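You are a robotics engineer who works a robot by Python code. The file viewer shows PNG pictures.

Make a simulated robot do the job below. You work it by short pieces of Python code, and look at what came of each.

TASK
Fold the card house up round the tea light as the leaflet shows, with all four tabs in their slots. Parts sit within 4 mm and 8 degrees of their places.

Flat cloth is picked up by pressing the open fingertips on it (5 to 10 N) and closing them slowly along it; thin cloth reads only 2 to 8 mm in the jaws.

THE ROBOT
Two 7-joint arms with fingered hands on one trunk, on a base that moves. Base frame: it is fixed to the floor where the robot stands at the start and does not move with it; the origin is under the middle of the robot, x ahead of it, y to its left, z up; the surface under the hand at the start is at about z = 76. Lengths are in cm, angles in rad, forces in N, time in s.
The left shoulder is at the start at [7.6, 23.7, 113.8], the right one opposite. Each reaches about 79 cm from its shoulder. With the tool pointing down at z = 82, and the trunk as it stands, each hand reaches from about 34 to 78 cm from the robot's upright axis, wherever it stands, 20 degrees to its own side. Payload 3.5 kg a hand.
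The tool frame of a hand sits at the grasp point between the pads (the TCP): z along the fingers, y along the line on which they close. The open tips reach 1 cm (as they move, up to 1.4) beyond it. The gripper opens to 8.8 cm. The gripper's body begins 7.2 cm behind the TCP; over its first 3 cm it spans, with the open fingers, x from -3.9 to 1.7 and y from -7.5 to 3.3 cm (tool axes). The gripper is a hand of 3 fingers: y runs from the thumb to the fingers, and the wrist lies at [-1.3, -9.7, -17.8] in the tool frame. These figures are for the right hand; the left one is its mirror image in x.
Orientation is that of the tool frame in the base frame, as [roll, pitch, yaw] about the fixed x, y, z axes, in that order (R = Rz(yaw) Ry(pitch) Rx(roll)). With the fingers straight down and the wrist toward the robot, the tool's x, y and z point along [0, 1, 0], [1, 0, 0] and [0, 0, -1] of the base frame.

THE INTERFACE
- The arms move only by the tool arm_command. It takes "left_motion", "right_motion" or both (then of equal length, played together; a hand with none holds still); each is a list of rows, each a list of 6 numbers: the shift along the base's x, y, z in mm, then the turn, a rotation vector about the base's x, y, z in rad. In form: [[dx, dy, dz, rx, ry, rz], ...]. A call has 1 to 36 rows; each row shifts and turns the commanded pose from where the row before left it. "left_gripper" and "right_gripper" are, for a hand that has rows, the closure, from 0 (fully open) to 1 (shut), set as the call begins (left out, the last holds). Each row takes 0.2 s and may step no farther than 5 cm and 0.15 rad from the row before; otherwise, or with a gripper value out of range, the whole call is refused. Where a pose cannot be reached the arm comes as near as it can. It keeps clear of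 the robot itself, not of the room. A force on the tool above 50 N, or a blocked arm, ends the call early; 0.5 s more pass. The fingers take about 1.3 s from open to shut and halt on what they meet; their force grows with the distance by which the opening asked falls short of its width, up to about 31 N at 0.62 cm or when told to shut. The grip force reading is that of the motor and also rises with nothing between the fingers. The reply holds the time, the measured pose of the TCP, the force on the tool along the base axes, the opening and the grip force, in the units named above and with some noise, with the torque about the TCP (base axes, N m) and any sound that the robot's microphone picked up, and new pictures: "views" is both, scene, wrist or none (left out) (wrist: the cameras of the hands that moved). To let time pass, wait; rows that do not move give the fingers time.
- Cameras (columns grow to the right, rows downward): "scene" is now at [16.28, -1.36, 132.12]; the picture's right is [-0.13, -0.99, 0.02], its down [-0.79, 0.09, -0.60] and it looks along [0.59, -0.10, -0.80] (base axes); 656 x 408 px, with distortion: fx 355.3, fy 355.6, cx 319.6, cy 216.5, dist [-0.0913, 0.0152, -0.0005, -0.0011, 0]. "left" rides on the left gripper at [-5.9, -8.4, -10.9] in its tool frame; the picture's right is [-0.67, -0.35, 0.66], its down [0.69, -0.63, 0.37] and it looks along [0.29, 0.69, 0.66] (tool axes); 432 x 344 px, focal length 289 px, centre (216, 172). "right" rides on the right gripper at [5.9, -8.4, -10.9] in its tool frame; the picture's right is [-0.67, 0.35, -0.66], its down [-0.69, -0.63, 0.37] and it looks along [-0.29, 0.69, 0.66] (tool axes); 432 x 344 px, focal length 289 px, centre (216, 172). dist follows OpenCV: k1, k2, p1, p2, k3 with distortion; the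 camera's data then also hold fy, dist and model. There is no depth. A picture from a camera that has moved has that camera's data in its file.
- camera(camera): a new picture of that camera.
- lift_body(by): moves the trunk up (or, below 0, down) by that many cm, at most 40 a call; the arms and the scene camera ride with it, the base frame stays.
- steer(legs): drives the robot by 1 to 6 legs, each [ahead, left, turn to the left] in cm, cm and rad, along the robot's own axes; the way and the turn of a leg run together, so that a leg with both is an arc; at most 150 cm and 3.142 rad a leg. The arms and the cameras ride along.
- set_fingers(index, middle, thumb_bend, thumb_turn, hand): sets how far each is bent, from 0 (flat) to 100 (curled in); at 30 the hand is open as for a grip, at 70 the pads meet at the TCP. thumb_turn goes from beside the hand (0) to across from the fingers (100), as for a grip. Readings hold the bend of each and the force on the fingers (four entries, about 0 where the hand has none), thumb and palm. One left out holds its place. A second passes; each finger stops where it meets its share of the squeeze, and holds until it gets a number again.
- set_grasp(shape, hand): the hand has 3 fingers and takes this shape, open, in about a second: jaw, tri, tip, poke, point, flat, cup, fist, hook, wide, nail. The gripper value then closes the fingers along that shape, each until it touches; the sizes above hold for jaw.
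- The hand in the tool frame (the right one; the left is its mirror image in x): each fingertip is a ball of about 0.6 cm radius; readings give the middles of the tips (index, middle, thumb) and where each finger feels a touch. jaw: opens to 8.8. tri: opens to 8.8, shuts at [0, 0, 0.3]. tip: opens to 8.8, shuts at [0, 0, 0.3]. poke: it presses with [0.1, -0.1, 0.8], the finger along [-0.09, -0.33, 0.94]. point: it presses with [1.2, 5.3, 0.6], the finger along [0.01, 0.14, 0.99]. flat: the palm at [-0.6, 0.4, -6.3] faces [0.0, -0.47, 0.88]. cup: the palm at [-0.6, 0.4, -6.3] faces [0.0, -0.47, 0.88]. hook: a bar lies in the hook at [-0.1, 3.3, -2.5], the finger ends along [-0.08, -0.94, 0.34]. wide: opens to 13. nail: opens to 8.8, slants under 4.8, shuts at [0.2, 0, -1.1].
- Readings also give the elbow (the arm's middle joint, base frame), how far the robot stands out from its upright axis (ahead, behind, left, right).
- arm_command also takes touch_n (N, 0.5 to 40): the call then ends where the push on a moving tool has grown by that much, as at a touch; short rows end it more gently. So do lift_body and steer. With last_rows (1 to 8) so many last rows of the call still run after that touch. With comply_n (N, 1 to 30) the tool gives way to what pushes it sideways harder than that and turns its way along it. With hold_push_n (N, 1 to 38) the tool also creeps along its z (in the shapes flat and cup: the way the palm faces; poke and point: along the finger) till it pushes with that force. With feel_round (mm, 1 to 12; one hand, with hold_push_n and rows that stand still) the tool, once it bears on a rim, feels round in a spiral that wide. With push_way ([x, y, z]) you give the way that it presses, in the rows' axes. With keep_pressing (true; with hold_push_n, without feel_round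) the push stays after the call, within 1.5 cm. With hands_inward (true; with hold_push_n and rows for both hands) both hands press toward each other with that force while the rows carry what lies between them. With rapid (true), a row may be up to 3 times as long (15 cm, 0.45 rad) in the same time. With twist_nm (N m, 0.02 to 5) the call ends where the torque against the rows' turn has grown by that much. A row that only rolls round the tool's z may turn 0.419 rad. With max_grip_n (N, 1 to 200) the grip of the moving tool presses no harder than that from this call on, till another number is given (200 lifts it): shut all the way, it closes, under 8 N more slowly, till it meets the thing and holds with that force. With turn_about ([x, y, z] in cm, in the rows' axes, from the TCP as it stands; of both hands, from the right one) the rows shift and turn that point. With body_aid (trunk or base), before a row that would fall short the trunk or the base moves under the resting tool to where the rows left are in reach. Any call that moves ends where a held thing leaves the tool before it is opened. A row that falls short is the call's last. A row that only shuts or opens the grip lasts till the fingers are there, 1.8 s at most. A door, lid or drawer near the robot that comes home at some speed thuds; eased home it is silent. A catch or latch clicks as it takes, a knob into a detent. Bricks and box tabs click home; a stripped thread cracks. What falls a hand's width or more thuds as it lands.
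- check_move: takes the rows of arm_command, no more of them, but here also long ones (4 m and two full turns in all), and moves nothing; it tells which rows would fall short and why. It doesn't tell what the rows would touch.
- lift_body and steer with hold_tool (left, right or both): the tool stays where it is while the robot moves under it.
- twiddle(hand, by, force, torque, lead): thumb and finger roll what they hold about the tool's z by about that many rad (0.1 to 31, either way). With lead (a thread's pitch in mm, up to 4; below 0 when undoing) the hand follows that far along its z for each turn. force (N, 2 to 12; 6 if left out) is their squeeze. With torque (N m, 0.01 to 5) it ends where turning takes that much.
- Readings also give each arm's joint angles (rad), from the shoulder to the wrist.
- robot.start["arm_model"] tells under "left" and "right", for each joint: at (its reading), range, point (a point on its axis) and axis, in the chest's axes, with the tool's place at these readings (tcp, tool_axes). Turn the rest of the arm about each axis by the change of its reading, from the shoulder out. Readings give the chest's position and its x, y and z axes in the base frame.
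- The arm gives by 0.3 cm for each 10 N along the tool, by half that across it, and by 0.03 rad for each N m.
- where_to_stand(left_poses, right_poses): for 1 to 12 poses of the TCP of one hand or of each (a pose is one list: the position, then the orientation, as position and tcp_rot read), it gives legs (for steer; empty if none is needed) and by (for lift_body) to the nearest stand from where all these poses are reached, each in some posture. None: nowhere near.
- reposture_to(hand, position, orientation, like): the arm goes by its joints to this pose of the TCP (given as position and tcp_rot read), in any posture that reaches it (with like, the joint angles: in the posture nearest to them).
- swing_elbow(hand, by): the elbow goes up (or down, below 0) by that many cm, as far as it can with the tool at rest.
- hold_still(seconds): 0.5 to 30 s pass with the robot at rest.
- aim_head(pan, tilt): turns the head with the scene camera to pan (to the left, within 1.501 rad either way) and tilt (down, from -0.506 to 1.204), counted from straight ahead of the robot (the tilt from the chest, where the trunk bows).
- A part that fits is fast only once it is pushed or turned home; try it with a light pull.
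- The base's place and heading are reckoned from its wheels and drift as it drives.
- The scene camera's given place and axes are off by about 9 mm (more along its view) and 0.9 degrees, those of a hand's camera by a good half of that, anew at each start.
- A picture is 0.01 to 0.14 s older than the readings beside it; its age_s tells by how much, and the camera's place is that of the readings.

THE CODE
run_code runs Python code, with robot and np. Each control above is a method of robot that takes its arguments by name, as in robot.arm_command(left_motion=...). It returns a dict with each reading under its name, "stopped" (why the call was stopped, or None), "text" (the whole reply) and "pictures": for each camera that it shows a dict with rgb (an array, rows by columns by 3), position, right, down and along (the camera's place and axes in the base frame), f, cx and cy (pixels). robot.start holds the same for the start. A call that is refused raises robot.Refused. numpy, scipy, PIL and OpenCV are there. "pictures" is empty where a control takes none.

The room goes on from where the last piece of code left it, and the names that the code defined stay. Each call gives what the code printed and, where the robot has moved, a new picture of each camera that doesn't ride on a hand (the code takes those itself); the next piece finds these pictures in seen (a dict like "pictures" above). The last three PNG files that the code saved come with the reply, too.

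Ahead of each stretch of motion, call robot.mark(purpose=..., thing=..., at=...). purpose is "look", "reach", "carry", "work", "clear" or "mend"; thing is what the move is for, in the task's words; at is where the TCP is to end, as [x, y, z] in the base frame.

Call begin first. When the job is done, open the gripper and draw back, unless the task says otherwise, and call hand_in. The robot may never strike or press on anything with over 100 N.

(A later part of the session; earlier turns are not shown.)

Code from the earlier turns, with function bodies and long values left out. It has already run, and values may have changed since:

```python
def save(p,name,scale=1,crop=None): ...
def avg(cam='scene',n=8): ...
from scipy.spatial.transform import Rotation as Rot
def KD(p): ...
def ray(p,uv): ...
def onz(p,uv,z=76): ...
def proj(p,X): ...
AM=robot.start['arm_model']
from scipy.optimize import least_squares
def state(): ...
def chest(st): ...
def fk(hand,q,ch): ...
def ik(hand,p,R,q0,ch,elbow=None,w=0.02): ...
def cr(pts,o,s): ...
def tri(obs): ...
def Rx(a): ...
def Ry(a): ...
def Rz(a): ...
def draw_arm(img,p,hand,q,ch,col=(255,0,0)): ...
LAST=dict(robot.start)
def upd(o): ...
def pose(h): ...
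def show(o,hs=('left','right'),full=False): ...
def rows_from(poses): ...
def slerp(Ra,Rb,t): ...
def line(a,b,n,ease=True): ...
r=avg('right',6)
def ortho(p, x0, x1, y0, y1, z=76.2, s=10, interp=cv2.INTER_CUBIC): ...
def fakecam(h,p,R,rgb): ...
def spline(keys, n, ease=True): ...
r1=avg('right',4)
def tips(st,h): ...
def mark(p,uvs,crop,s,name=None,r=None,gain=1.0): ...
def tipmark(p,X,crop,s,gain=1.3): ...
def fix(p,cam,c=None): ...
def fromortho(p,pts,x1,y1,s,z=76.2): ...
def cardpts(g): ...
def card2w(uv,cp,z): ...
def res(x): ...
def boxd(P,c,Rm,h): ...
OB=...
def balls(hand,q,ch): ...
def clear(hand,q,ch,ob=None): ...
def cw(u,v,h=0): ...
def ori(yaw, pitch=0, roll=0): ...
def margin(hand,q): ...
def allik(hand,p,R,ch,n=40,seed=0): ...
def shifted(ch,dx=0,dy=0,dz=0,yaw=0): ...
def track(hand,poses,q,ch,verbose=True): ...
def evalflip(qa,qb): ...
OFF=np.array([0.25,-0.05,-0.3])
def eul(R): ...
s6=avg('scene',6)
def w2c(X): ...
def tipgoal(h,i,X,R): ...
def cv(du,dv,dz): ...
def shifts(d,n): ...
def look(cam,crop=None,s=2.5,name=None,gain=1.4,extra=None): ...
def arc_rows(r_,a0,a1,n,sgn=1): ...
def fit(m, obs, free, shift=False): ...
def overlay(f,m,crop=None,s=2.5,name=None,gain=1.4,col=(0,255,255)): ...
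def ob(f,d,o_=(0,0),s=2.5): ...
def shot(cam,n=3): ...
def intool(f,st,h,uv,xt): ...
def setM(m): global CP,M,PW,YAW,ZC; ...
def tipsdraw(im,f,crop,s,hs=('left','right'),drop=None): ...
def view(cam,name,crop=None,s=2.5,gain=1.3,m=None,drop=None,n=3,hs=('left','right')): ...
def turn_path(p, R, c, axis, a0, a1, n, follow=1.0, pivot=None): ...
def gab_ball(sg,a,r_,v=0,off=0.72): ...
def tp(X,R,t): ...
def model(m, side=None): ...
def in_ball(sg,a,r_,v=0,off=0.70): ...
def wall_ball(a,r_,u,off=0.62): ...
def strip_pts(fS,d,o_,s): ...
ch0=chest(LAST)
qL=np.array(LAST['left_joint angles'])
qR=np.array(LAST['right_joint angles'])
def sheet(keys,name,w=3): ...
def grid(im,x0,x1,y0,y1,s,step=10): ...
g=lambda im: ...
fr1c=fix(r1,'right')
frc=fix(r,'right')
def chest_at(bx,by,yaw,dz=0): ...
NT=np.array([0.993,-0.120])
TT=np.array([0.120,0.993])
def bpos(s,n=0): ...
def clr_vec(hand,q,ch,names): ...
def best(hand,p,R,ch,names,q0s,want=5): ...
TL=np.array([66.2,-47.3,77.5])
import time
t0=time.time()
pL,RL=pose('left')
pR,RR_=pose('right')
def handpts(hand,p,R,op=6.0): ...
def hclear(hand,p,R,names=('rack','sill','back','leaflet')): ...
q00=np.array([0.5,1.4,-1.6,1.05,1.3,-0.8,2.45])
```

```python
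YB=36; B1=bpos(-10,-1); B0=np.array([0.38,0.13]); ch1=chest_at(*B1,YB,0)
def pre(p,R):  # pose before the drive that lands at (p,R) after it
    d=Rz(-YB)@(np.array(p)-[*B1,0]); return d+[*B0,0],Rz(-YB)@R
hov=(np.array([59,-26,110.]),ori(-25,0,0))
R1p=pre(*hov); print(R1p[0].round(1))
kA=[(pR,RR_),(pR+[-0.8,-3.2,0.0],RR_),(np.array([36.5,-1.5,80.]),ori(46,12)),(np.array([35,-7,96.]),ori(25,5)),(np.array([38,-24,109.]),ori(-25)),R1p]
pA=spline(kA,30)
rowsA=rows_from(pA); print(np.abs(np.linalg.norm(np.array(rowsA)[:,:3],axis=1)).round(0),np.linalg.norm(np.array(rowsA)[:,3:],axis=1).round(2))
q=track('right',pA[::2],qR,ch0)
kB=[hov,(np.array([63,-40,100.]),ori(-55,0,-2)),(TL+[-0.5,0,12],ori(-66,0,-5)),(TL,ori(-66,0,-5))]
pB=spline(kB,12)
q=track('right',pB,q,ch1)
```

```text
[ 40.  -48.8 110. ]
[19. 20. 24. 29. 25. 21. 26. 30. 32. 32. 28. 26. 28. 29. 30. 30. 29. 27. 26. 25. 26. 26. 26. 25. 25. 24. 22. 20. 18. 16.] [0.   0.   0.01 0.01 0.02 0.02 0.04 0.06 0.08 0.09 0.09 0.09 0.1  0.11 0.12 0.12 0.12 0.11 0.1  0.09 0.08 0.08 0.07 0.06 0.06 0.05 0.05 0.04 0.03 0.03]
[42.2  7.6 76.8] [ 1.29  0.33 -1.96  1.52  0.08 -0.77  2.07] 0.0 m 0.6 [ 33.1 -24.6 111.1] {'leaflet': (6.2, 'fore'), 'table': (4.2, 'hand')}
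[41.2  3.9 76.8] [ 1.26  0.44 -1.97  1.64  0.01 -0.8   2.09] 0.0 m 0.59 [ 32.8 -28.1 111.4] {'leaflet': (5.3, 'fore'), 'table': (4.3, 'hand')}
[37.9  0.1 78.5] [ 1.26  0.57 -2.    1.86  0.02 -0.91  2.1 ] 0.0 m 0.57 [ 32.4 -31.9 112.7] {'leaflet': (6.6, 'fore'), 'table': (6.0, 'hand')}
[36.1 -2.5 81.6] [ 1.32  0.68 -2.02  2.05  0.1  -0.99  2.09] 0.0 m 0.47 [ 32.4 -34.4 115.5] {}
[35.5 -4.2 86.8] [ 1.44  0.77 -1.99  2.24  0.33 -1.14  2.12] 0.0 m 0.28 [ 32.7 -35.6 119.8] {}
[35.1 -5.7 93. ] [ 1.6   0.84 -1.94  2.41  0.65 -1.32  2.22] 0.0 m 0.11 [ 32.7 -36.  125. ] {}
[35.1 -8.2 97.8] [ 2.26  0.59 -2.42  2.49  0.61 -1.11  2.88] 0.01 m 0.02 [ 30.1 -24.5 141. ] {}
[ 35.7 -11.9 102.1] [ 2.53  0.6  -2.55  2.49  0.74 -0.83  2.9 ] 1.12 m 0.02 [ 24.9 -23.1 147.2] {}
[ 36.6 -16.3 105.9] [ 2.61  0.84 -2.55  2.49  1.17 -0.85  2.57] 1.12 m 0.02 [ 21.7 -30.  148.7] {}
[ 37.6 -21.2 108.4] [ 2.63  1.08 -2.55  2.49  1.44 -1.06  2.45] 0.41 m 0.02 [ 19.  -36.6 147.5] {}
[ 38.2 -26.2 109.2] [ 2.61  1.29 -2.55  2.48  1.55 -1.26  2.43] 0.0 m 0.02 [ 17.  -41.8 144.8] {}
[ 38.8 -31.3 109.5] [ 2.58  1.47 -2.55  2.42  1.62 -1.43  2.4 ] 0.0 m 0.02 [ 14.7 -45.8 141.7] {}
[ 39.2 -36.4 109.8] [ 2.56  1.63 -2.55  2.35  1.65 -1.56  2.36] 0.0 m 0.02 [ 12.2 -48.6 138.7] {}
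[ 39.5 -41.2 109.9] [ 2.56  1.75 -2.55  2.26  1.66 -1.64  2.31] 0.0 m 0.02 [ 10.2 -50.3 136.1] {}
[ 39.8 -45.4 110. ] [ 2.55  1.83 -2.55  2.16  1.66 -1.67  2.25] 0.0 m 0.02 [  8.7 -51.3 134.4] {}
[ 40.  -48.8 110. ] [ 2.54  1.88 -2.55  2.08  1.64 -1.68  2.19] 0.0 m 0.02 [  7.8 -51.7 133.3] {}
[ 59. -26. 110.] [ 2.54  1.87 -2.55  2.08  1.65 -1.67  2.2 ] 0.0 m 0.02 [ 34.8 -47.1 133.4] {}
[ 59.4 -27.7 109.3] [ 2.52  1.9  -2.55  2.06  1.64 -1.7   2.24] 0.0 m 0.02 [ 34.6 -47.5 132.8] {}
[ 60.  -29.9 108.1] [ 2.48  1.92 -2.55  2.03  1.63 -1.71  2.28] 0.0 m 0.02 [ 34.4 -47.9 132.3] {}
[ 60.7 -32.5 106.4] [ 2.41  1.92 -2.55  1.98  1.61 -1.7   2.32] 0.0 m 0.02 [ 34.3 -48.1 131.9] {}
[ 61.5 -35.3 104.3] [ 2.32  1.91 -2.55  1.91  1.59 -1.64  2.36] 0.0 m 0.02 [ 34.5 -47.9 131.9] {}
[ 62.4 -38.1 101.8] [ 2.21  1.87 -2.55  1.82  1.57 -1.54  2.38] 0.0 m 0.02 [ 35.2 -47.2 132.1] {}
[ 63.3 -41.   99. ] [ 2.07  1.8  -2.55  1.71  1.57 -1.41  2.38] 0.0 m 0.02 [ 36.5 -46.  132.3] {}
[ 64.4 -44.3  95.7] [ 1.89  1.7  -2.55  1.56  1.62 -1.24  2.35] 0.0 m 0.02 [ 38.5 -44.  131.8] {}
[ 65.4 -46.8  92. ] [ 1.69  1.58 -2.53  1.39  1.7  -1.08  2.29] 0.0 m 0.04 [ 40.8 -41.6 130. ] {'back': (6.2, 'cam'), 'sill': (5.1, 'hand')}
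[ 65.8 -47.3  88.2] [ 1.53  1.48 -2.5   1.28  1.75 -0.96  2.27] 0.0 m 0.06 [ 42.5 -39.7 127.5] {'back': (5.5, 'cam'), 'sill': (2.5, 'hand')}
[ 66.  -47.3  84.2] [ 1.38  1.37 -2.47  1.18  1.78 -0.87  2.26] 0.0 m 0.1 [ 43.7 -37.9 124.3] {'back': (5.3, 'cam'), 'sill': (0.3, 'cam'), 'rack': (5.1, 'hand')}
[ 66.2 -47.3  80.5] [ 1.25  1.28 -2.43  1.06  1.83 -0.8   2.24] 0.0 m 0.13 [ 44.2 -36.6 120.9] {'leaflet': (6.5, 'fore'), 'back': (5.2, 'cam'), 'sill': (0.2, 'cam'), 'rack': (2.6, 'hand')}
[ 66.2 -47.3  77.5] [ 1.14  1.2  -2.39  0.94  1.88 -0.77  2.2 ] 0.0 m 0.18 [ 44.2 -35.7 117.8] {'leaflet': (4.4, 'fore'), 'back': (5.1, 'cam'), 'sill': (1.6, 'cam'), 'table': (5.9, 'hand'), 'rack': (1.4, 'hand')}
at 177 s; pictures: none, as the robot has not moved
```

```python
def post(p,R): return Rz(YB)@(np.array(p)-[*B0,0])+[*B1,0],Rz(YB)@R
aw=np.radians(47); hb=cw(0,-4.3,0)
OB['strip']=(hb+cv(0,-np.cos(aw),np.sin(aw))*12.2,np.stack([cv(1,0,0),cv(0,-np.cos(aw),np.sin(aw)),cv(0,np.sin(aw),np.cos(aw))],1),np.array([4.85,12.2,0.1]))
R1p=(np.array([48,-38,109.]),ori(-35))
kA=[(pR,RR_),(pR+[-0.6,-3.0,-0.2],RR_),(np.array([38.5,-3.5,78.5]),ori(46,10)),(np.array([39.5,-11,90.]),ori(42,0)),(np.array([45,-15,102.]),ori(20,0)),(np.array([48,-24,108.]),ori(-8)),R1p]
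pA=spline(kA,30)
rowsA=rows_from(pA); print(np.abs(np.linalg.norm(np.array(rowsA)[:,:3],axis=1)).round(0),np.linalg.norm(np.array(rowsA)[:,3:],axis=1).round(2))
tp_=np.array(LAST['right_fingertips']); print(tp_)
q=qR
for p_,R_ in pA[::2]:
    q=track('right',[(p_,R_)],q,ch0); T=p_+tp_@R_.T
    print('      tips strip',boxd(T,*OB['strip']).round(1),'leaf',boxd(T,*OB['leaflet']).round(1),'lantern',boxd(T,*OB['lantern']).round(1),hclear('right',p_,R_,('strip','leaflet')))
hov=post(*R1p); print(hov[0])
kB=[hov,(np.array([61.5,-36,100.]),ori(-45,0,0)),(TL+[-1.5,0.5,10],ori(-58,0,-2)),(TL,ori(-60,0,-3))]
pB=spline(kB,12)
q=track('right',pB,q,ch1)
print(robot.check_move(right_motion=rowsA)['text'])
```

```text
[16. 17. 20. 23. 23. 21. 21. 26. 29. 31. 29. 26. 27. 28. 27. 24. 21. 23. 24. 23. 21. 19. 19. 19. 19. 18. 17. 16. 14. 12.] [0.   0.   0.01 0.02 0.02 0.02 0.03 0.04 0.04 0.04 0.03 0.03 0.06 0.08 0.09 0.09 0.09 0.1  0.1  0.1  0.09 0.08 0.08 0.07 0.06 0.06 0.05 0.05 0.04 0.03]
[[ 0.97  8.15 -2.09]
 [-0.87  9.04 -1.76]
 [ 3.38  4.62 -4.  ]]
[42.2  7.6 76.8] [ 1.29  0.33 -1.96  1.52  0.08 -0.77  2.07] 0.0 m 0.6 [ 33.1 -24.6 111.1] {'leaflet': (6.2, 'fore'), 'table': (4.2, 'hand'), 'strip': (1.0, 'hand')}
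      tips strip [1.4 1.  2. ] leaf [35.3 35.4 32.9] lantern [15.  13.6 16.7] {'strip': (-0.1, 10.8), 'leaflet': (17.6, 21.4)}
[41.6  4.3 76.6] [ 1.26  0.42 -1.97  1.61  0.01 -0.78  2.09] 0.0 m 0.59 [ 32.8 -27.6 111.2] {'leaflet': (5.2, 'fore'), 'table': (4.0, 'hand'), 'strip': (3.4, 'hand')}
      tips strip [1.  1.3 2.6] leaf [32.  32.2 29.6] lantern [12.6 11.  15.1] {'strip': (2.0, 12.1), 'leaflet': (14.3, 18.3)}
[39.9  0.4 77.1] [ 1.26  0.54 -2.    1.75 -0.02 -0.82  2.09] 0.0 m 0.57 [ 32.5 -31.  112.2] {'leaflet': (5.0, 'fore'), 'table': (4.7, 'hand'), 'strip': (6.1, 'hand')}
      tips strip [3.7 4.  5.3] leaf [27.9 28.  25.5] lantern [11.2  9.2 14.7] {'strip': (4.3, 14.2), 'leaflet': (10.4, 15.1)}
[38.5 -3.5 78.5] [ 1.3   0.66 -2.04  1.89  0.01 -0.83  2.08] 0.0 m 0.53 [ 32.3 -34.  114.6] {'leaflet': (5.4, 'fore'), 'table': (6.2, 'hand'), 'strip': (7.9, 'hand')}
      tips strip [5.9 6.3 7.4] leaf [23.7 23.9 21.5] lantern [10.9  8.8 15.1] {'strip': (6.0, 15.6), 'leaflet': (6.8, 12.8)}
[38.7 -6.8 81.7] [ 1.44  0.76 -2.1   2.01  0.12 -0.79  2.05] 0.0 m 0.46 [ 32.6 -35.7 119.3] {'leaflet': (4.7, 'hand'), 'strip': (7.9, 'hand')}
      tips strip [6.3 6.8 7.1] leaf [20.4 20.6 18.4] lantern [10.1  8.1 14.4] {'strip': (5.4, 15.2), 'leaflet': (4.3, 11.7)}
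[39.1 -9.6 87. ] [ 1.67  0.86 -2.2   2.14  0.29 -0.71  2.01] 0.0 m 0.37 [ 32.4 -36.4 126.4] {'leaflet': (3.9, 'hand')}
      tips strip [5.2 5.8 5.3] leaf [17.3 17.3 15.7] lantern [ 9.2  7.2 13.6] {'strip': (5.6, 15.7), 'leaflet': (3.8, 12.1)}
[ 40.  -11.7  91.9] [ 1.87  0.94 -2.28  2.21  0.42 -0.63  1.97] 0.0 m 0.29 [ 30.7 -37.1 132.1] {'leaflet': (3.2, 'hand')}
      tips strip [4.9 5.5 6.1] leaf [14.8 14.6 13.7] lantern [ 9.7  8.  14.2] {'strip': (7.1, 17.6), 'leaflet': (4.1, 12.9)}
[ 42.2 -13.1  96.9] [ 2.06  0.98 -2.35  2.23  0.6  -0.59  1.98] 0.0 m 0.22 [ 28.7 -36.8 137. ] {'leaflet': (3.0, 'hand')}
      tips strip [8.3 8.8 9.8] leaf [12.9 12.6 12.3] lantern [11.6 10.7 15.4] {'strip': (9.4, 19.0), 'leaflet': (3.7, 13.5)}
[ 44.6 -14.5 101.2] [ 2.24  0.98 -2.43  2.21  0.81 -0.57  2.  ] 0.0 m 0.14 [ 26.7 -35.6 141.1] {'leaflet': (4.3, 'hand')}
      tips strip [12.9 13.6 14. ] leaf [11.5 11.3 11. ] lantern [15.  14.7 17.8] {'strip': (12.8, 20.8), 'leaflet': (3.4, 13.8)}
[ 46.2 -17.1 104.4] [ 2.39  0.98 -2.53  2.18  1.   -0.56  1.99] 0.0 m 0.04 [ 24.6 -34.9 144. ] {'leaflet': (6.4, 'hand')}
      tips strip [18.  19.1 18.3] leaf [11.  11.2 10.5] lantern [18.6 18.7 20.5] {'strip': (17.1, 23.1), 'leaflet': (3.1, 14.4)}
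[ 47.6 -20.8 106.9] [ 2.45  1.06 -2.55  2.15  1.26 -0.66  1.9 ] 0.0 m 0.02 [ 22.6 -36.8 144.7] {}
      tips strip [23.9 25.3 23.2] leaf [12.2 12.9 11.2] lantern [22.7 23.2 23.7] {'strip': (22.2, 25.9), 'leaflet': (4.5, 14.8)}
[ 48.  -24.7 108.1] [ 2.46  1.15 -2.55  2.13  1.39 -0.8   1.91] 0.0 m 0.02 [ 21.2 -39.1 144.2] {}
      tips strip [28.8 30.4 27.4] leaf [13.5 13.8 12.5] lantern [26.3 27.1 26.5] {'strip': (26.1, 28.0), 'leaflet': (5.5, 14.9)}
[ 48.  -28.5 108.5] [ 2.45  1.24 -2.55  2.12  1.45 -0.92  1.94] 0.0 m 0.02 [ 19.9 -41.3 143.2] {}
      tips strip [33.2 34.8 31.2] leaf [13.8 13.9 13.1] lantern [29.6 30.8 29.2] {'strip': (29.0, 29.9), 'leaflet': (5.9, 14.9)}
[ 48.  -32.1 108.8] [ 2.45  1.32 -2.55  2.09  1.5  -1.01  1.95] 0.0 m 0.02 [ 18.7 -43.3 142.1] {}
      tips strip [37.3 39.  34.9] leaf [14.  13.9 13.6] lantern [33.1 34.4 32. ] {'strip': (31.9, 32.0), 'leaflet': (6.2, 15.0)}
[ 48.  -35.4 109. ] [ 2.43  1.39 -2.55  2.06  1.53 -1.08  1.96] 0.0 m 0.02 [ 17.6 -44.8 141.1] {}
      tips strip [41.  42.7 38.3] leaf [14.  13.7 13.9] lantern [36.2 37.6 34.7] {'strip': (34.6, 33.9), 'leaflet': (6.3, 15.0)}
[ 48. -38. 109.] [ 2.42  1.44 -2.55  2.02  1.55 -1.12  1.95] 0.0 m 0.02 [ 16.8 -45.8 140.3] {}
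      tips strip [43.9 45.6 41. ] leaf [13.9 13.6 14. ] lantern [38.7 40.2 36.9] {'strip': (36.8, 35.5), 'leaflet': (6.4, 15.0)}
[ 59.125 -12.537 109.   ]
[ 59.1 -12.5 109. ] [ 2.42  1.44 -2.54  2.02  1.55 -1.12  1.95] 0.0 m 0.02 [ 38.5 -37.  140.3] {}
[ 59.2 -15.  108.8] [ 2.43  1.5  -2.55  2.04  1.56 -1.22  2.03] 0.0 m 0.02 [ 38.2 -38.8 139.4] {}
[ 59.3 -18.3 108.3] [ 2.42  1.59 -2.55  2.06  1.56 -1.33  2.12] 0.0 m 0.02 [ 37.7 -41.  138.1] {}
[ 59.6 -22.  107.2] [ 2.4   1.68 -2.55  2.06  1.56 -1.43  2.21] 0.0 m 0.02 [ 37.1 -43.1 136.3] {}
[ 60.1 -26.1 105.6] [ 2.36  1.77 -2.55  2.05  1.54 -1.5   2.29] 0.0 m 0.02 [ 36.4 -45.  134.6] {}
[ 60.6 -30.4 103.4] [ 2.29  1.83 -2.55  2.    1.51 -1.51  2.34] 0.0 m 0.02 [ 35.7 -46.4 133.1] {}
[ 61.3 -34.6 100.9] [ 2.2   1.87 -2.55  1.93  1.46 -1.46  2.37] 0.0 m 0.02 [ 35.3 -47.2 132.1] {}
[ 62.1 -38.9  98. ] [ 2.07  1.86 -2.55  1.84  1.42 -1.35  2.38] 0.0 m 0.02 [ 35.5 -47.2 131.7] {}
[ 63.2 -43.4  94. ] [ 1.87  1.77 -2.55  1.68  1.4  -1.13  2.37] 0.0 m 0.02 [ 37.3 -45.6 131.3] {}
[ 64.3 -46.3  89.5] [ 1.65  1.62 -2.54  1.5   1.44 -0.92  2.36] 0.0 m 0.02 [ 40.2 -42.7 129.6] {'sill': (5.1, 'hand')}
[ 65.1 -47.   85.2] [ 1.47  1.47 -2.51  1.35  1.5  -0.79  2.37] 0.0 m 0.05 [ 42.5 -40.  126.5] {'leaflet': (7.6, 'fore'), 'sill': (3.2, 'cam'), 'rack': (5.2, 'hand')}
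[ 65.7 -47.2  81. ] [ 1.3   1.34 -2.47  1.19  1.58 -0.7   2.33] 0.0 m 0.1 [ 43.8 -37.9 122.6] {'leaflet': (6.0, 'fore'), 'back': (7.1, 'cam'), 'sill': (2.1, 'cam'), 'rack': (2.1, 'hand')}
[ 66.2 -47.3  77.5] [ 1.16  1.24 -2.41  1.04  1.67 -0.65  2.27] 0.0 m 0.15 [ 44.1 -36.6 118.8] {'leaflet': (4.3, 'fore'), 'back': (6.6, 'cam'), 'sill': (2.4, 'cam'), 'table': (5.8, 'hand'), 'rack': (0.9, 'hand')}
every row is in reach
right fingertips at the last pose, as now bent (base frame): [[55.3, -41.8, 111.0], [54.9, -43.9, 110.7], [53.9, -37.9, 113.0]]
at 177 s; pictures: scene
```

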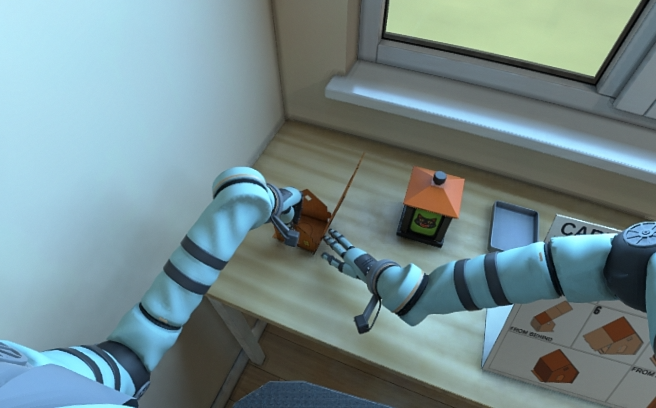

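```python
kA=[(pR,RR_),(pR+[-0.6,-3.0,-0.1],RR_),(np.array([38.3,-2.5,78.5]),ori(46,10)),(np.array([39.2,-9.5,90.]),ori(42,0)),(np.array([45,-13.5,102.]),ori(20,0)),(np.array([48,-23,108.5]),ori(-8)),R1p]
dense=spline(kA,400,ease=False)
def retime(dense,n,a=0.25,b=0.2):
    t=(np.arange(n)+0.5)/n; v=np.minimum(1,np.minimum(0.15+t/a,0.25+(1-t)/b)); s=np.r_[0,np.cumsum(v)]/v.sum()
    return [dense[int(round(x*(len(dense)-1)))] for x in s]
pA=retime(dense,32); rowsA=rows_from(pA)
print(np.linalg.norm(np.array(rowsA)[:,:3],axis=1).round(0),np.linalg.norm(np.array(rowsA)[:,3:],axis=1).max())
robot.mark(purpose='reach',thing='tea light',at=[48,-38,109])
o=upd(robot.arm_command(right_motion=rowsA)); show(o)
L2=shot('left'); mark(L2,[],(0,0,432,344),2.5,'a_left.png',gain=1.3)
```

```text
[ 7. 11. 14. 16. 24. 24. 21. 24. 29. 29. 30. 24. 24. 25. 24. 25. 23. 19. 21. 23. 22. 23. 21. 18. 21. 20. 23. 22. 20. 15. 12.  9.] 0.09154112427767798
t 184.6 stopped None
left pos [45.79, 20.03, 84.72] rot [-3.141, -0.007, 1.409] F [0.3, -0.6, 0.8] open 0.0 grip 9.9 ff [6.1, 3.0, 0.0, 0.1, 9.5, 0.0] elbow [10.66, 32.4, 93.31] q [0.218, 0.314, -0.206, 1.958, 0.714, -1.642, 0.71]
right pos [48.23, -38.01, 108.89] rot [-3.14, 0.0, 0.958] F [0.4, 0.2, -0.4] open 8.03 grip 0.0 ff [0.0, 0.0, 0.0, 0.0, 0.1, 0.1] elbow [16.34, -48.51, 136.03] q [2.126, 1.564, -2.136, 2.035, 1.564, -1.333, 1.953]
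  | right joints allow a turn about the tool's z of: [1.222, -2.269]
at 185 s; pictures: scene, a_left.png
```

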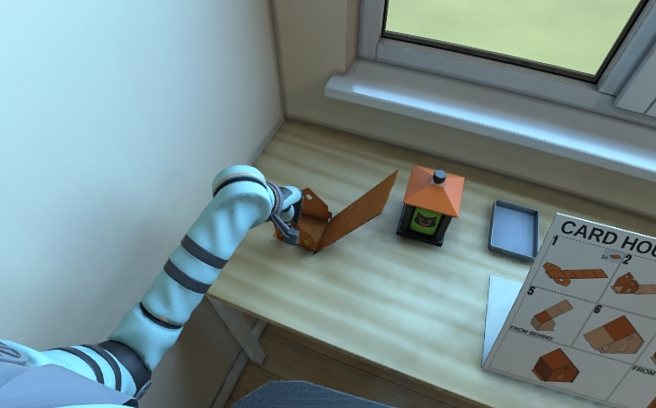

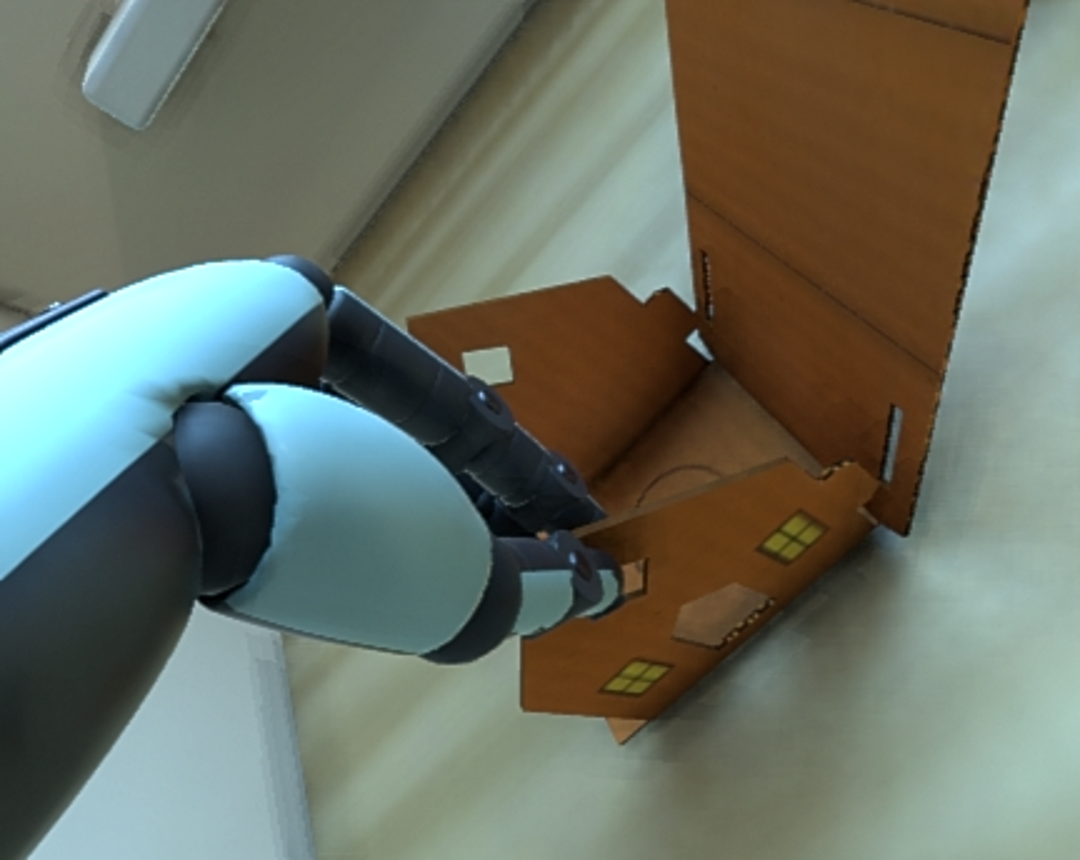

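```python
o=upd(robot.set_grasp(shape='jaw',hand='right')); show(o,['right'])
R2=shot('right'); mark(R2,proj(R2,[TL]),(0,0,432,344),2.5,'a_right.png',gain=1.3)
S2=shot('scene')
```

```text
t 185.5 stopped None
right pos [48.22, -38.0, 108.89] rot [-3.14, 0.0, 0.958] F [1.3, 0.3, 0.1] open 8.4 grip 0.1 ff [0.0, 0.0, 0.0, 0.0, 0.0, 0.0] elbow [16.34, -48.51, 136.03] q [2.126, 1.564, -2.136, 2.035, 1.564, -1.333, 1.953]
at 186 s; pictures: scene, a_right.png
```

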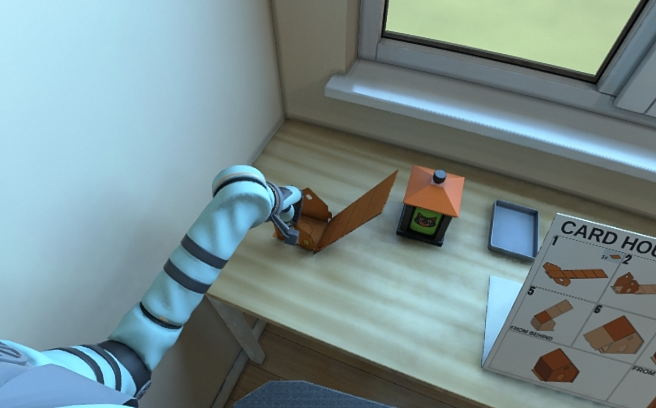

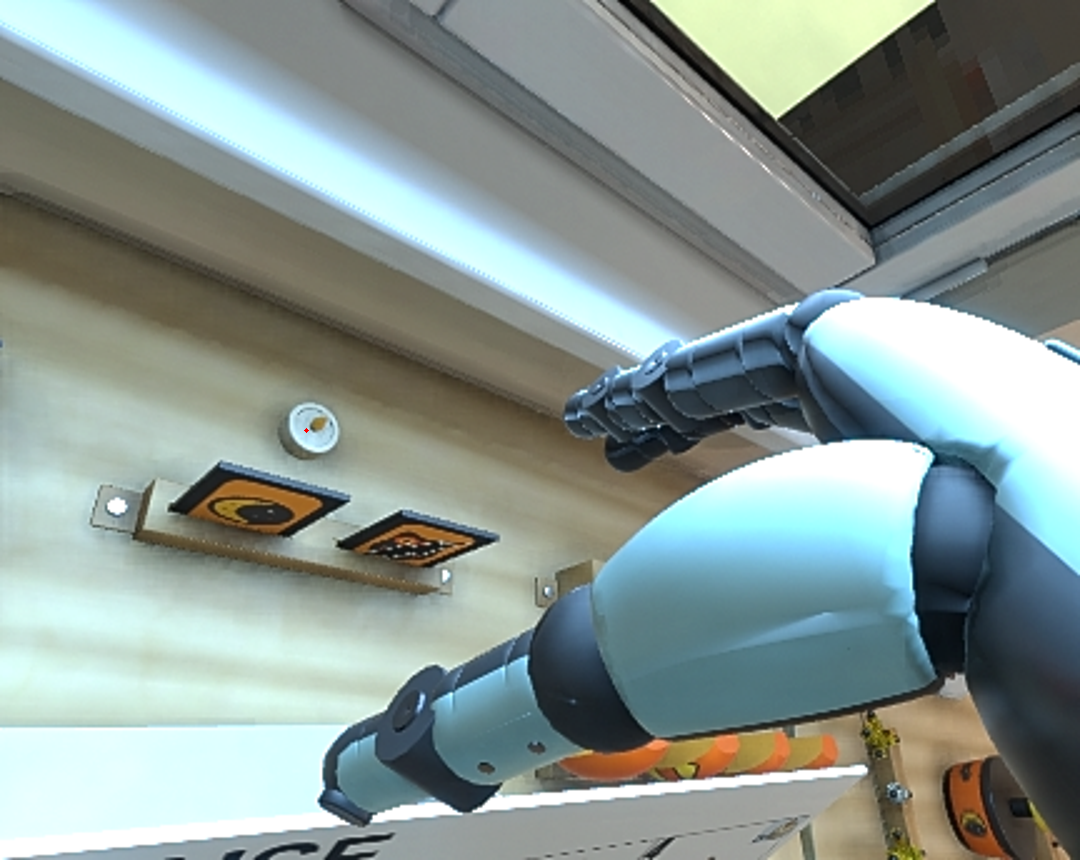

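```python
mark(R2,[],(30,150,210,250),6,'a.png',gain=1.2)
u=lambda x,y:cr([(x,y)],(0,0),2.5)[0]
print('pane TL',tri([(R2,u(222,464)),(frc,np.array([291.2,336]))]))
print('pane BL',tri([(R2,u(171,510)),(fr1c,np.array([207,179.5]))]))
print('screw',tri([(R2,u(117,506)),(fr1c,np.array([192.2,182.8]))]))
print('flame base',tri([(R2,u(314,428)),(fr1c,np.array([221,145])),(fix(s6,'scene'),np.array([600,249.5]))]))
for z in (83,84,85,86): print(z,onz(R2,[u(222,464),u(350,497),u(402,512),u(499,538)],z).round(1).tolist())
```

```text
pane TL (array([ 55.173, -37.209,  93.515]), [array([ 0.1, 11.4]), array([  3.3, -10.7])])
pane BL (array([ 59.454, -39.429,  78.178]), [array([-0.,  0.]), array([ 0., -0.])])
screw (array([ 59.838, -37.093,  76.516]), [array([-0.2,  0.5]), array([ 0. , -0.3])])
flame base (array([ 66.355, -47.654,  77.933]), [array([-0.1, -0.5]), array([ 0.6, -0.5]), array([-0.6,  0.8])])
83 [[60.6, -40.4, 83.0], [59.8, -47.7, 83.0], [59.3, -51.1, 83.0], [58.4, -58.5, 83.0]]
84 [[60.2, -40.1, 84.0], [59.4, -47.2, 84.0], [59.0, -50.5, 84.0], [58.1, -57.7, 84.0]]
85 [[59.8, -39.8, 85.0], [59.0, -46.7, 85.0], [58.6, -49.9, 85.0], [57.7, -56.9, 85.0]]
86 [[59.4, -39.5, 86.0], [58.6, -46.1, 86.0], [58.2, -49.3, 86.0], [57.4, -56.1, 86.0]]
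at 186 s; pictures: a.png
```

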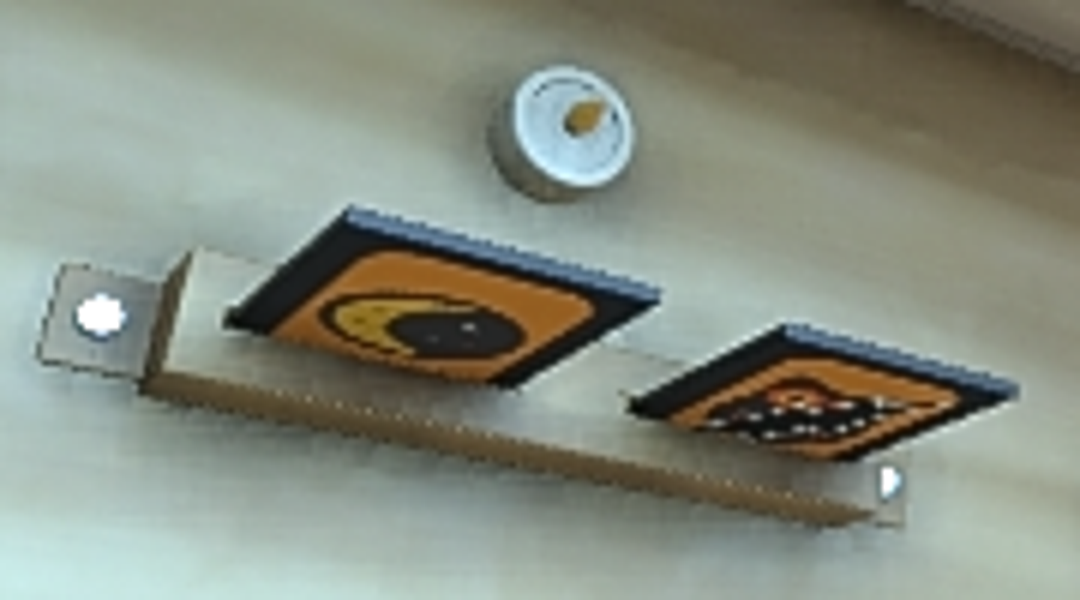

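```python
TL=np.array([66.35,-47.65,77.3])
OB['rack']=(np.array([58.4,-47.85,81]),Rz(-7),np.array([0.3,8.5,5.0]))
def leg(Pa,ya,Pb,yb):
    th=np.radians(yb-ya); d=(Rz(-ya-(yb-ya)/2)@np.r_[np.array(Pb)-Pa,0])[:2]/(np.sinc(th/2/np.pi))
    return [float(d[0]),float(d[1]),float(th)]
lg=leg(B0,0,B1,YB); print(lg)
robot.mark(purpose='reach',thing='tea light',at=[59.1,-12.5,109])
o=upd(robot.steer(legs=[lg],hold_tool='left')); show(o); print(o['robot x, y, heading'],o['chest position'],B1)
L3=shot('left'); mark(L3,[],(0,0,432,344),2.5,'a_left.png',gain=1.3)
```

```text
[-5.202276371480349, -8.79616898971297, 0.6283185307179586]
t 191.1 stopped None
left pos [45.76, 20.04, 84.67] rot [-3.141, -0.004, 1.412] F [0.4, -0.2, 2.3] open 0.0 grip 9.9 ff [6.2, 3.3, 0.0, 0.1, 9.9, 0.1] elbow [7.49, 21.97, 101.17] q [0.852, 0.037, -0.471, 1.089, 0.855, -1.265, 0.195]
right pos [59.04, -12.22, 108.9] rot [-3.141, -0.001, 1.587] F [0.5, 0.0, 0.2] open 8.21 grip 0.1 ff [0.0, 0.0, 0.1, 0.1, 0.1, 0.0] elbow [39.53, -39.22, 135.94] q [2.128, 1.566, -2.136, 2.037, 1.564, -1.337, 1.957]
[-2.19, -9.65, 0.629] [-2.59, -10.13, 121.36] [-1.813 -9.68 ]
at 191 s; pictures: scene, a_left.png
```

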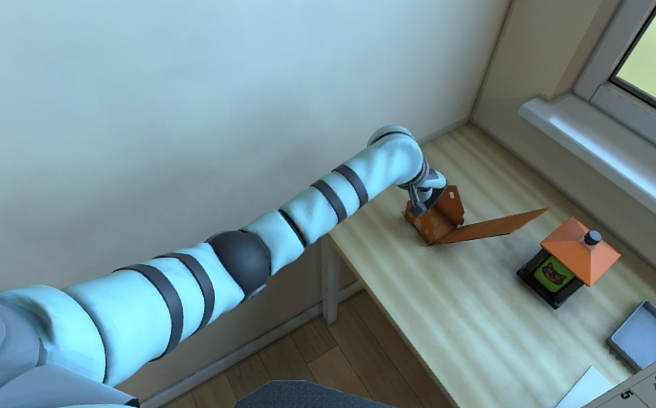

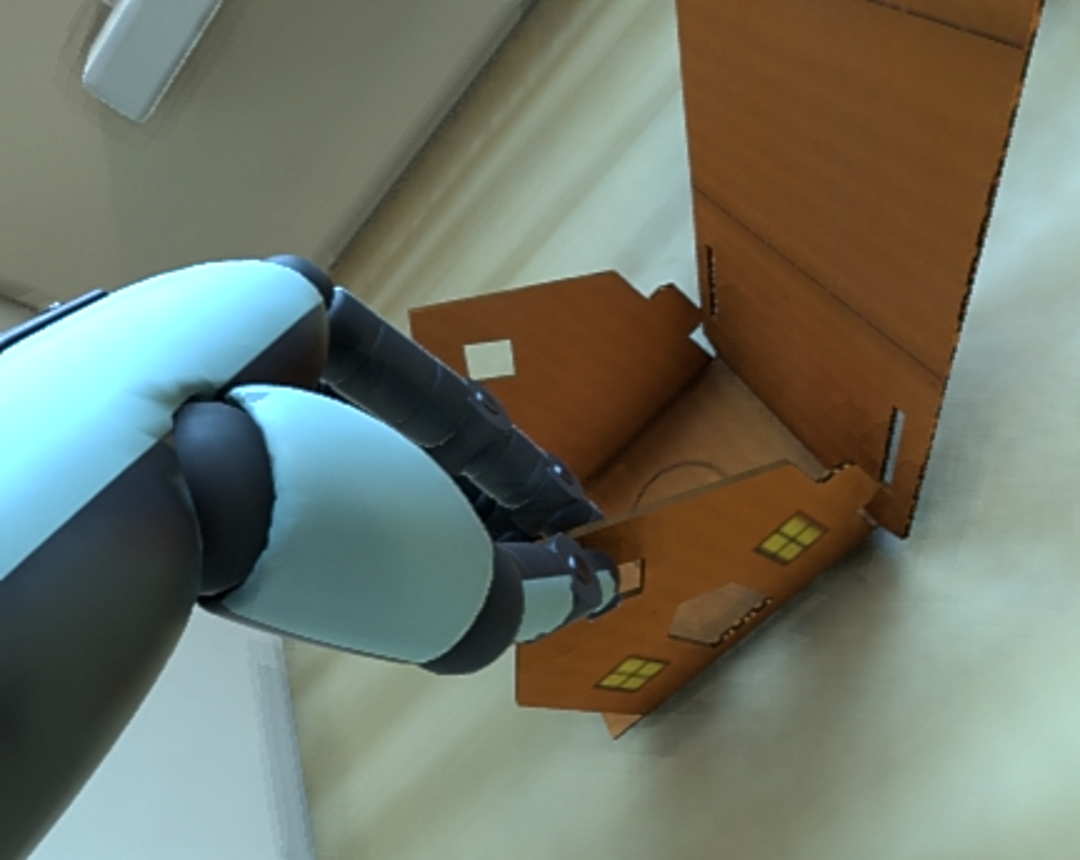

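```python
ch1=chest(LAST); qR=np.array(LAST['right_joint angles']); pR,RR_=pose('right')
RG=ori(-58,0,0)
kB=[(pR,RR_),(np.array([61.0,-31,104.]),ori(-35)),(np.array([63.5,-43.5,96.]),ori(-54)),(TL+[-1.5,0.7,12.5],RG)]
pB=retime(spline(kB,300,ease=False),20); rowsB=rows_from(pB)
print(np.linalg.norm(np.array(rowsB)[:,:3],axis=1).round(0),np.linalg.norm(np.array(rowsB)[:,3:],axis=1).max())
q=track('right',pB[::4]+[(TL+[-0.7,0.3,6],RG),(TL,RG)],qR,ch1)
c=robot.check_move(right_motion=rowsB+[[15,-7,-125,0,0,0]]); print(c['text'])
if 'every row is in reach' in c['text']:
    robot.mark(purpose='reach',thing='tea light',at=[float(a) for a in pB[-1][0]])
    o=upd(robot.arm_command(right_motion=rowsB,right_gripper=0.3,max_grip_n=200)); show(o)
    ch1=chest(LAST); qR=np.array(LAST['right_joint angles'])
    q=track('right',[pose('right'),(TL+[-0.7,0.3,6],RG),(TL,RG)],qR,ch1)
    R3=shot('right'); mark(R3,proj(R3,[TL+[0,0,0.65]]),(0,0,432,344),2.5,'a_right.png',gain=1.2)
```

```text
[ 5. 10. 16. 19. 22. 24. 22. 24. 24. 22. 24. 24. 26. 25. 26. 24. 26. 24. 19. 12.] 0.07685341054549999
[ 59.  -12.2 108.9] [ 2.12  1.55 -2.13  2.03  1.57 -1.33  1.95] 0.0 m 0.43 [ 39.6 -39.2 136. ] {}
[ 59.4 -17.2 108.3] [ 2.14  1.66 -2.18  2.06  1.58 -1.44  2.08] 0.0 m 0.39 [ 38.3 -41.9 135. ] {}
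[ 60.3 -26.  105.8] [ 2.1   1.82 -2.23  2.04  1.55 -1.55  2.23] 0.0 m 0.33 [ 36.1 -45.8 132.8] {}
[ 61.6 -34.7 102.4] [ 2.03  1.91 -2.3   1.94  1.49 -1.51  2.29] 0.0 m 0.27 [ 34.3 -48.  131.2] {}
[ 63.3 -42.9  96.6] [ 1.87  1.86 -2.4   1.71  1.44 -1.26  2.31] 0.0 m 0.16 [ 35.4 -47.2 130.8] {}
[ 64.8 -46.9  89.8] [ 1.59  1.66 -2.43  1.48  1.43 -0.93  2.34] 0.0 m 0.13 [ 39.3 -43.6 128.9] {'sill': (4.8, 'hand')}
[ 65.6 -47.4  83.3] [ 1.35  1.46 -2.41  1.3   1.43 -0.73  2.38] 0.0 m 0.16 [ 42.3 -40.2 124.6] {'leaflet': (6.4, 'fore'), 'back': (7.9, 'cam'), 'sill': (2.9, 'cam'), 'rack': (3.6, 'hand')}
[ 66.4 -47.6  77.3] [ 1.13  1.28 -2.36  1.06  1.52 -0.6   2.33] 0.0 m 0.21 [ 43.4 -37.7 118.8] {'leaflet': (3.7, 'fore'), 'back': (7.2, 'cam'), 'sill': (2.9, 'cam'), 'table': (5.6, 'hand'), 'rack': (0.8, 'hand')}
every row is in reach
right fingertips at the last pose, as now bent (base frame): [[69.5, -51.7, 77.2], [68.2, -52.5, 77.1], [63.6, -43.5, 77.3]]
t 195.5 stopped None
left pos [45.76, 19.99, 84.68] rot [-3.141, -0.004, 1.412] F [-0.3, 0.1, 1.5] open 0.0 grip 10.2 ff [5.7, 3.0, 0.1, 0.0, 8.9, 0.0] elbow [7.45, 22.22, 101.4] q [0.85, 0.037, -0.471, 1.091, 0.857, -1.265, 0.194]
right pos [64.95, -47.17, 89.84] rot [-3.141, 0.006, 0.558] F [-0.4, -0.6, 0.5] open 6.39 grip 0.1 ff [0.1, 0.0, 0.0, 0.1, 0.1, 0.0] elbow [38.8, -44.99, 128.4] q [1.424, 1.703, -2.21, 1.487, 1.417, -0.997, 2.323]
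  | right joints allow a turn about the tool's z of: [1.396, -0.873]
[ 65.  -47.2  89.8] [ 1.42  1.69 -2.21  1.47  1.43 -1.    2.32] 0.0 m 0.36 [ 38.8 -44.7 128.1] {'sill': (4.6, 'hand')}
[ 65.6 -47.4  83.3] [ 1.23  1.5  -2.21  1.3   1.4  -0.81  2.37] 0.0 m 0.35 [ 41.5 -41.7 123.9] {'leaflet': (6.1, 'fore'), 'back': (7.9, 'cam'), 'sill': (2.9, 'cam'), 'rack': (3.6, 'hand')}
[ 66.4 -47.6  77.3] [ 1.05  1.32 -2.19  1.06  1.46 -0.67  2.33] 0.0 m 0.38 [ 42.7 -39.1 118.4] {'leaflet': (3.4, 'fore'), 'back': (7.2, 'cam'), 'sill': (2.9, 'cam'), 'table': (5.6, 'hand'), 'rack': (0.8, 'hand')}
at 195 s; pictures: scene, a_right.png
```

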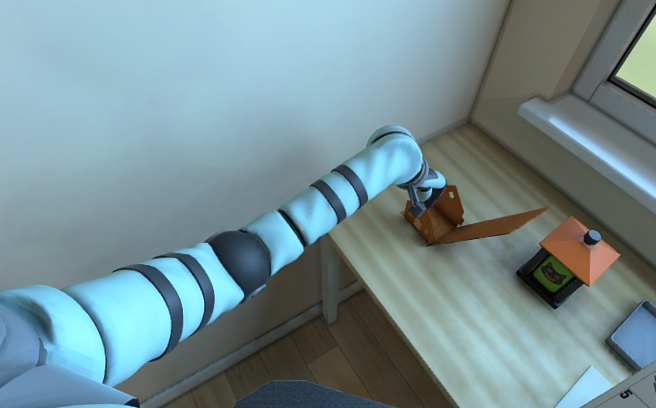

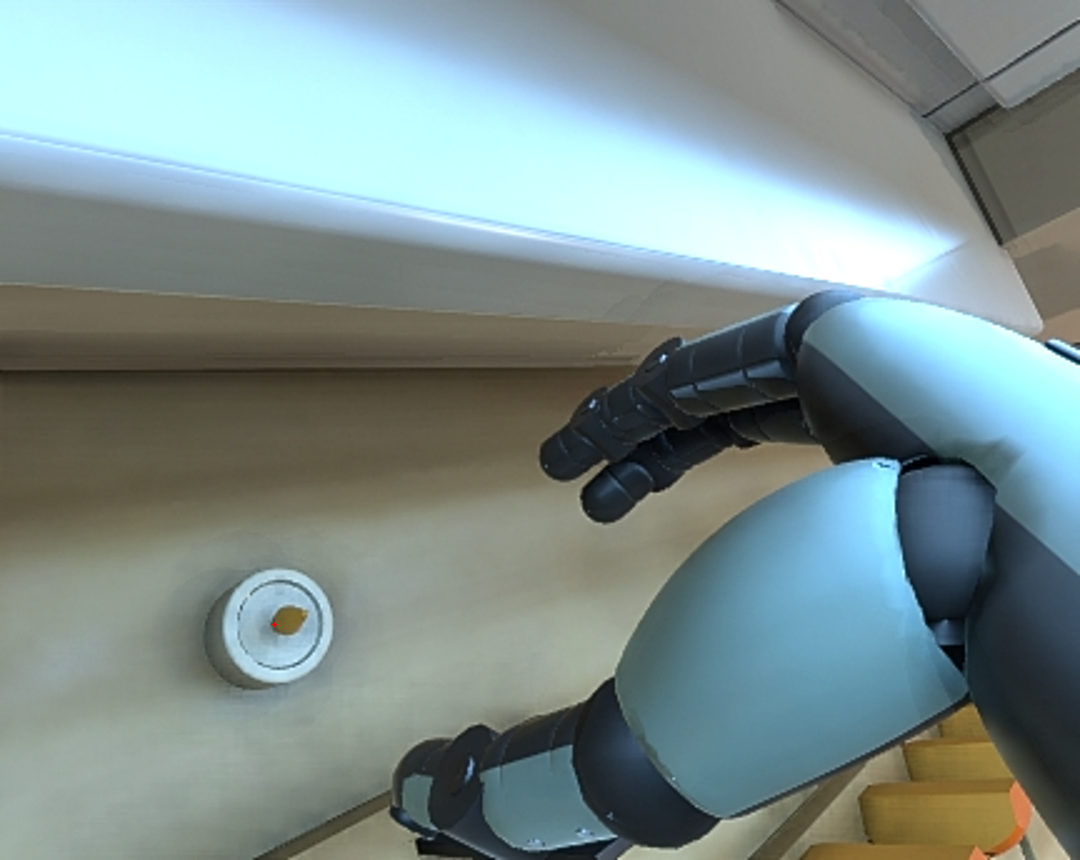

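```python
mark(R3,[],(70,215,145,285),12,'a.png',gain=1.1)
rim=cr([(222,630),(333,622),(280,569),(275,683),(238,586),(318,664),(319,586),(238,668)],(0,0),2.5)
def circ(P):
    A=np.c_[2*P[:,:2],np.ones(len(P))]; s_=np.linalg.lstsq(A,(P[:,:2]**2).sum(1),rcond=None)[0]
    return s_[:2],np.sqrt(s_[2]+s_[:2]@s_[:2])
for z in (77.7,78,78.2): print(z,circ(onz(R3,rim,z)))
p_,R_,pts=fk('right',q,ch1); print(pts.round(1))
for t in np.linspace(0,1,6):
    X=pts[4]+(pts[5]-pts[4])*t; print(X.round(1),boxd(X[None],*OB['leaflet']).round(1))
print(LAST['right_fingertips'])
```

```text
77.7 (array([ 66.275, -47.952]), np.float64(1.7771820795463111))
78 (array([ 66.271, -47.816]), np.float64(1.7537255184931537))
78.2 (array([ 66.268, -47.726]), np.float64(1.738087811125028))
[[ 10.4 -22.1 121.3]
 [ 15.6 -26.3 122.1]
 [ 23.7 -30.4 121.8]
 [ 42.7 -39.1 118.4]
 [ 49.7 -40.5 111.9]
 [ 59.9 -40.   95.4]
 [ 61.7 -42.9  91. ]]
[ 49.7 -40.5 111.9] [10.9]
[ 51.7 -40.4 108.6] [9.6]
[ 53.8 -40.3 105.3] [9.8]
[ 55.8 -40.2 102. ] [11.3]
[ 57.9 -40.1  98.7] [13.9]
[ 59.9 -40.   95.4] [16.9]
[[0.46, 3.69, 0.35], [-0.94, 3.59, 0.23], [-0.05, -3.66, 0.35]]
at 195 s; pictures: a.png
```

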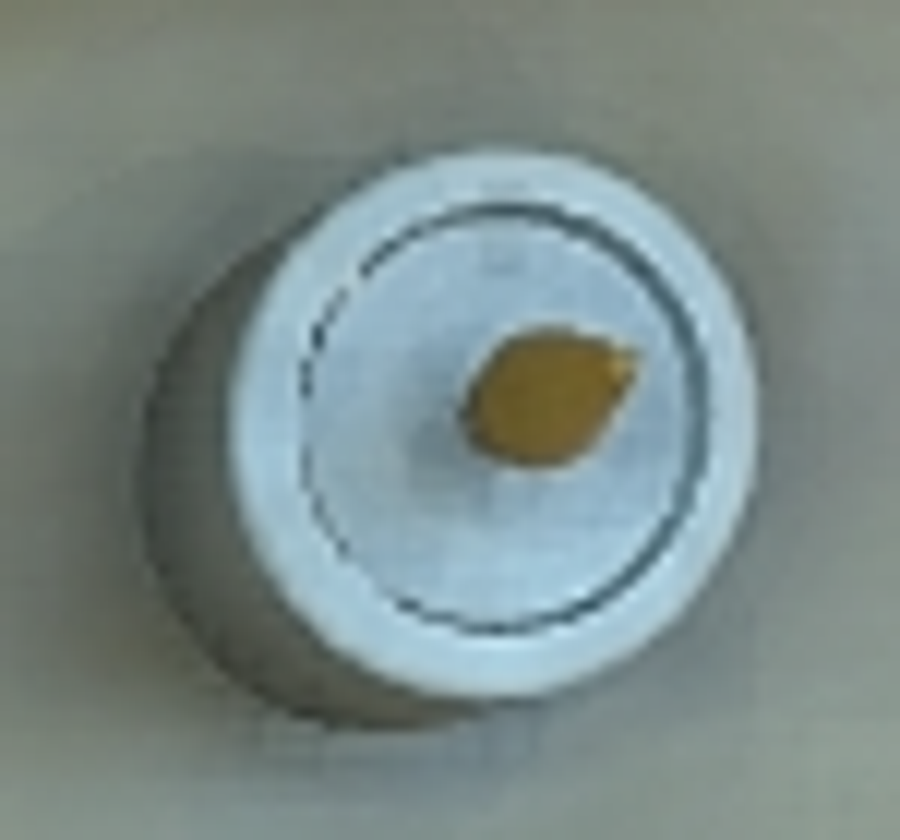

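```python
TL=np.array([66.27,-47.85,77.45]); pR,RR_=pose('right')
G=TL+RG@[0.15,0,0]
pC=retime(spline([(pR,RR_),(G+[-0.5,0.2,6],RG),(G+[0,0,2],RG),(G,RG)],200,ease=False),12,a=0.2,b=0.5); rowsC=rows_from(pC)
robot.mark(purpose='reach',thing='tea light',at=[float(a) for a in G])
o=upd(robot.arm_command(right_motion=rowsC,right_gripper=0.35)); show(o,['right'])
R4=shot('right'); mark(R4,proj(R4,[[66.27,-47.85,77.9]]),(0,0,432,344),2.5,'a_right.png',gain=1.2)
print(tips(LAST,'right').round(2))
```

```text
t 198.4 stopped None
right pos [66.12, -47.58, 77.42] rot [3.139, -0.001, 0.559] F [-0.2, -0.1, 0.8] open 5.89 grip 0.0 ff [0.0, 0.0, 0.1, 0.0, 0.1, 0.0] elbow [42.17, -39.43, 118.18] q [1.012, 1.346, -2.101, 1.086, 1.408, -0.709, 2.347]
  | right joints allow a turn about the tool's z of: [0.698, -1.745]
[[ 68.35 -50.18  77.02]
 [ 67.16 -51.    77.22]
 [ 64.19 -44.62  77.09]]
at 198 s; pictures: scene, a_right.png
```

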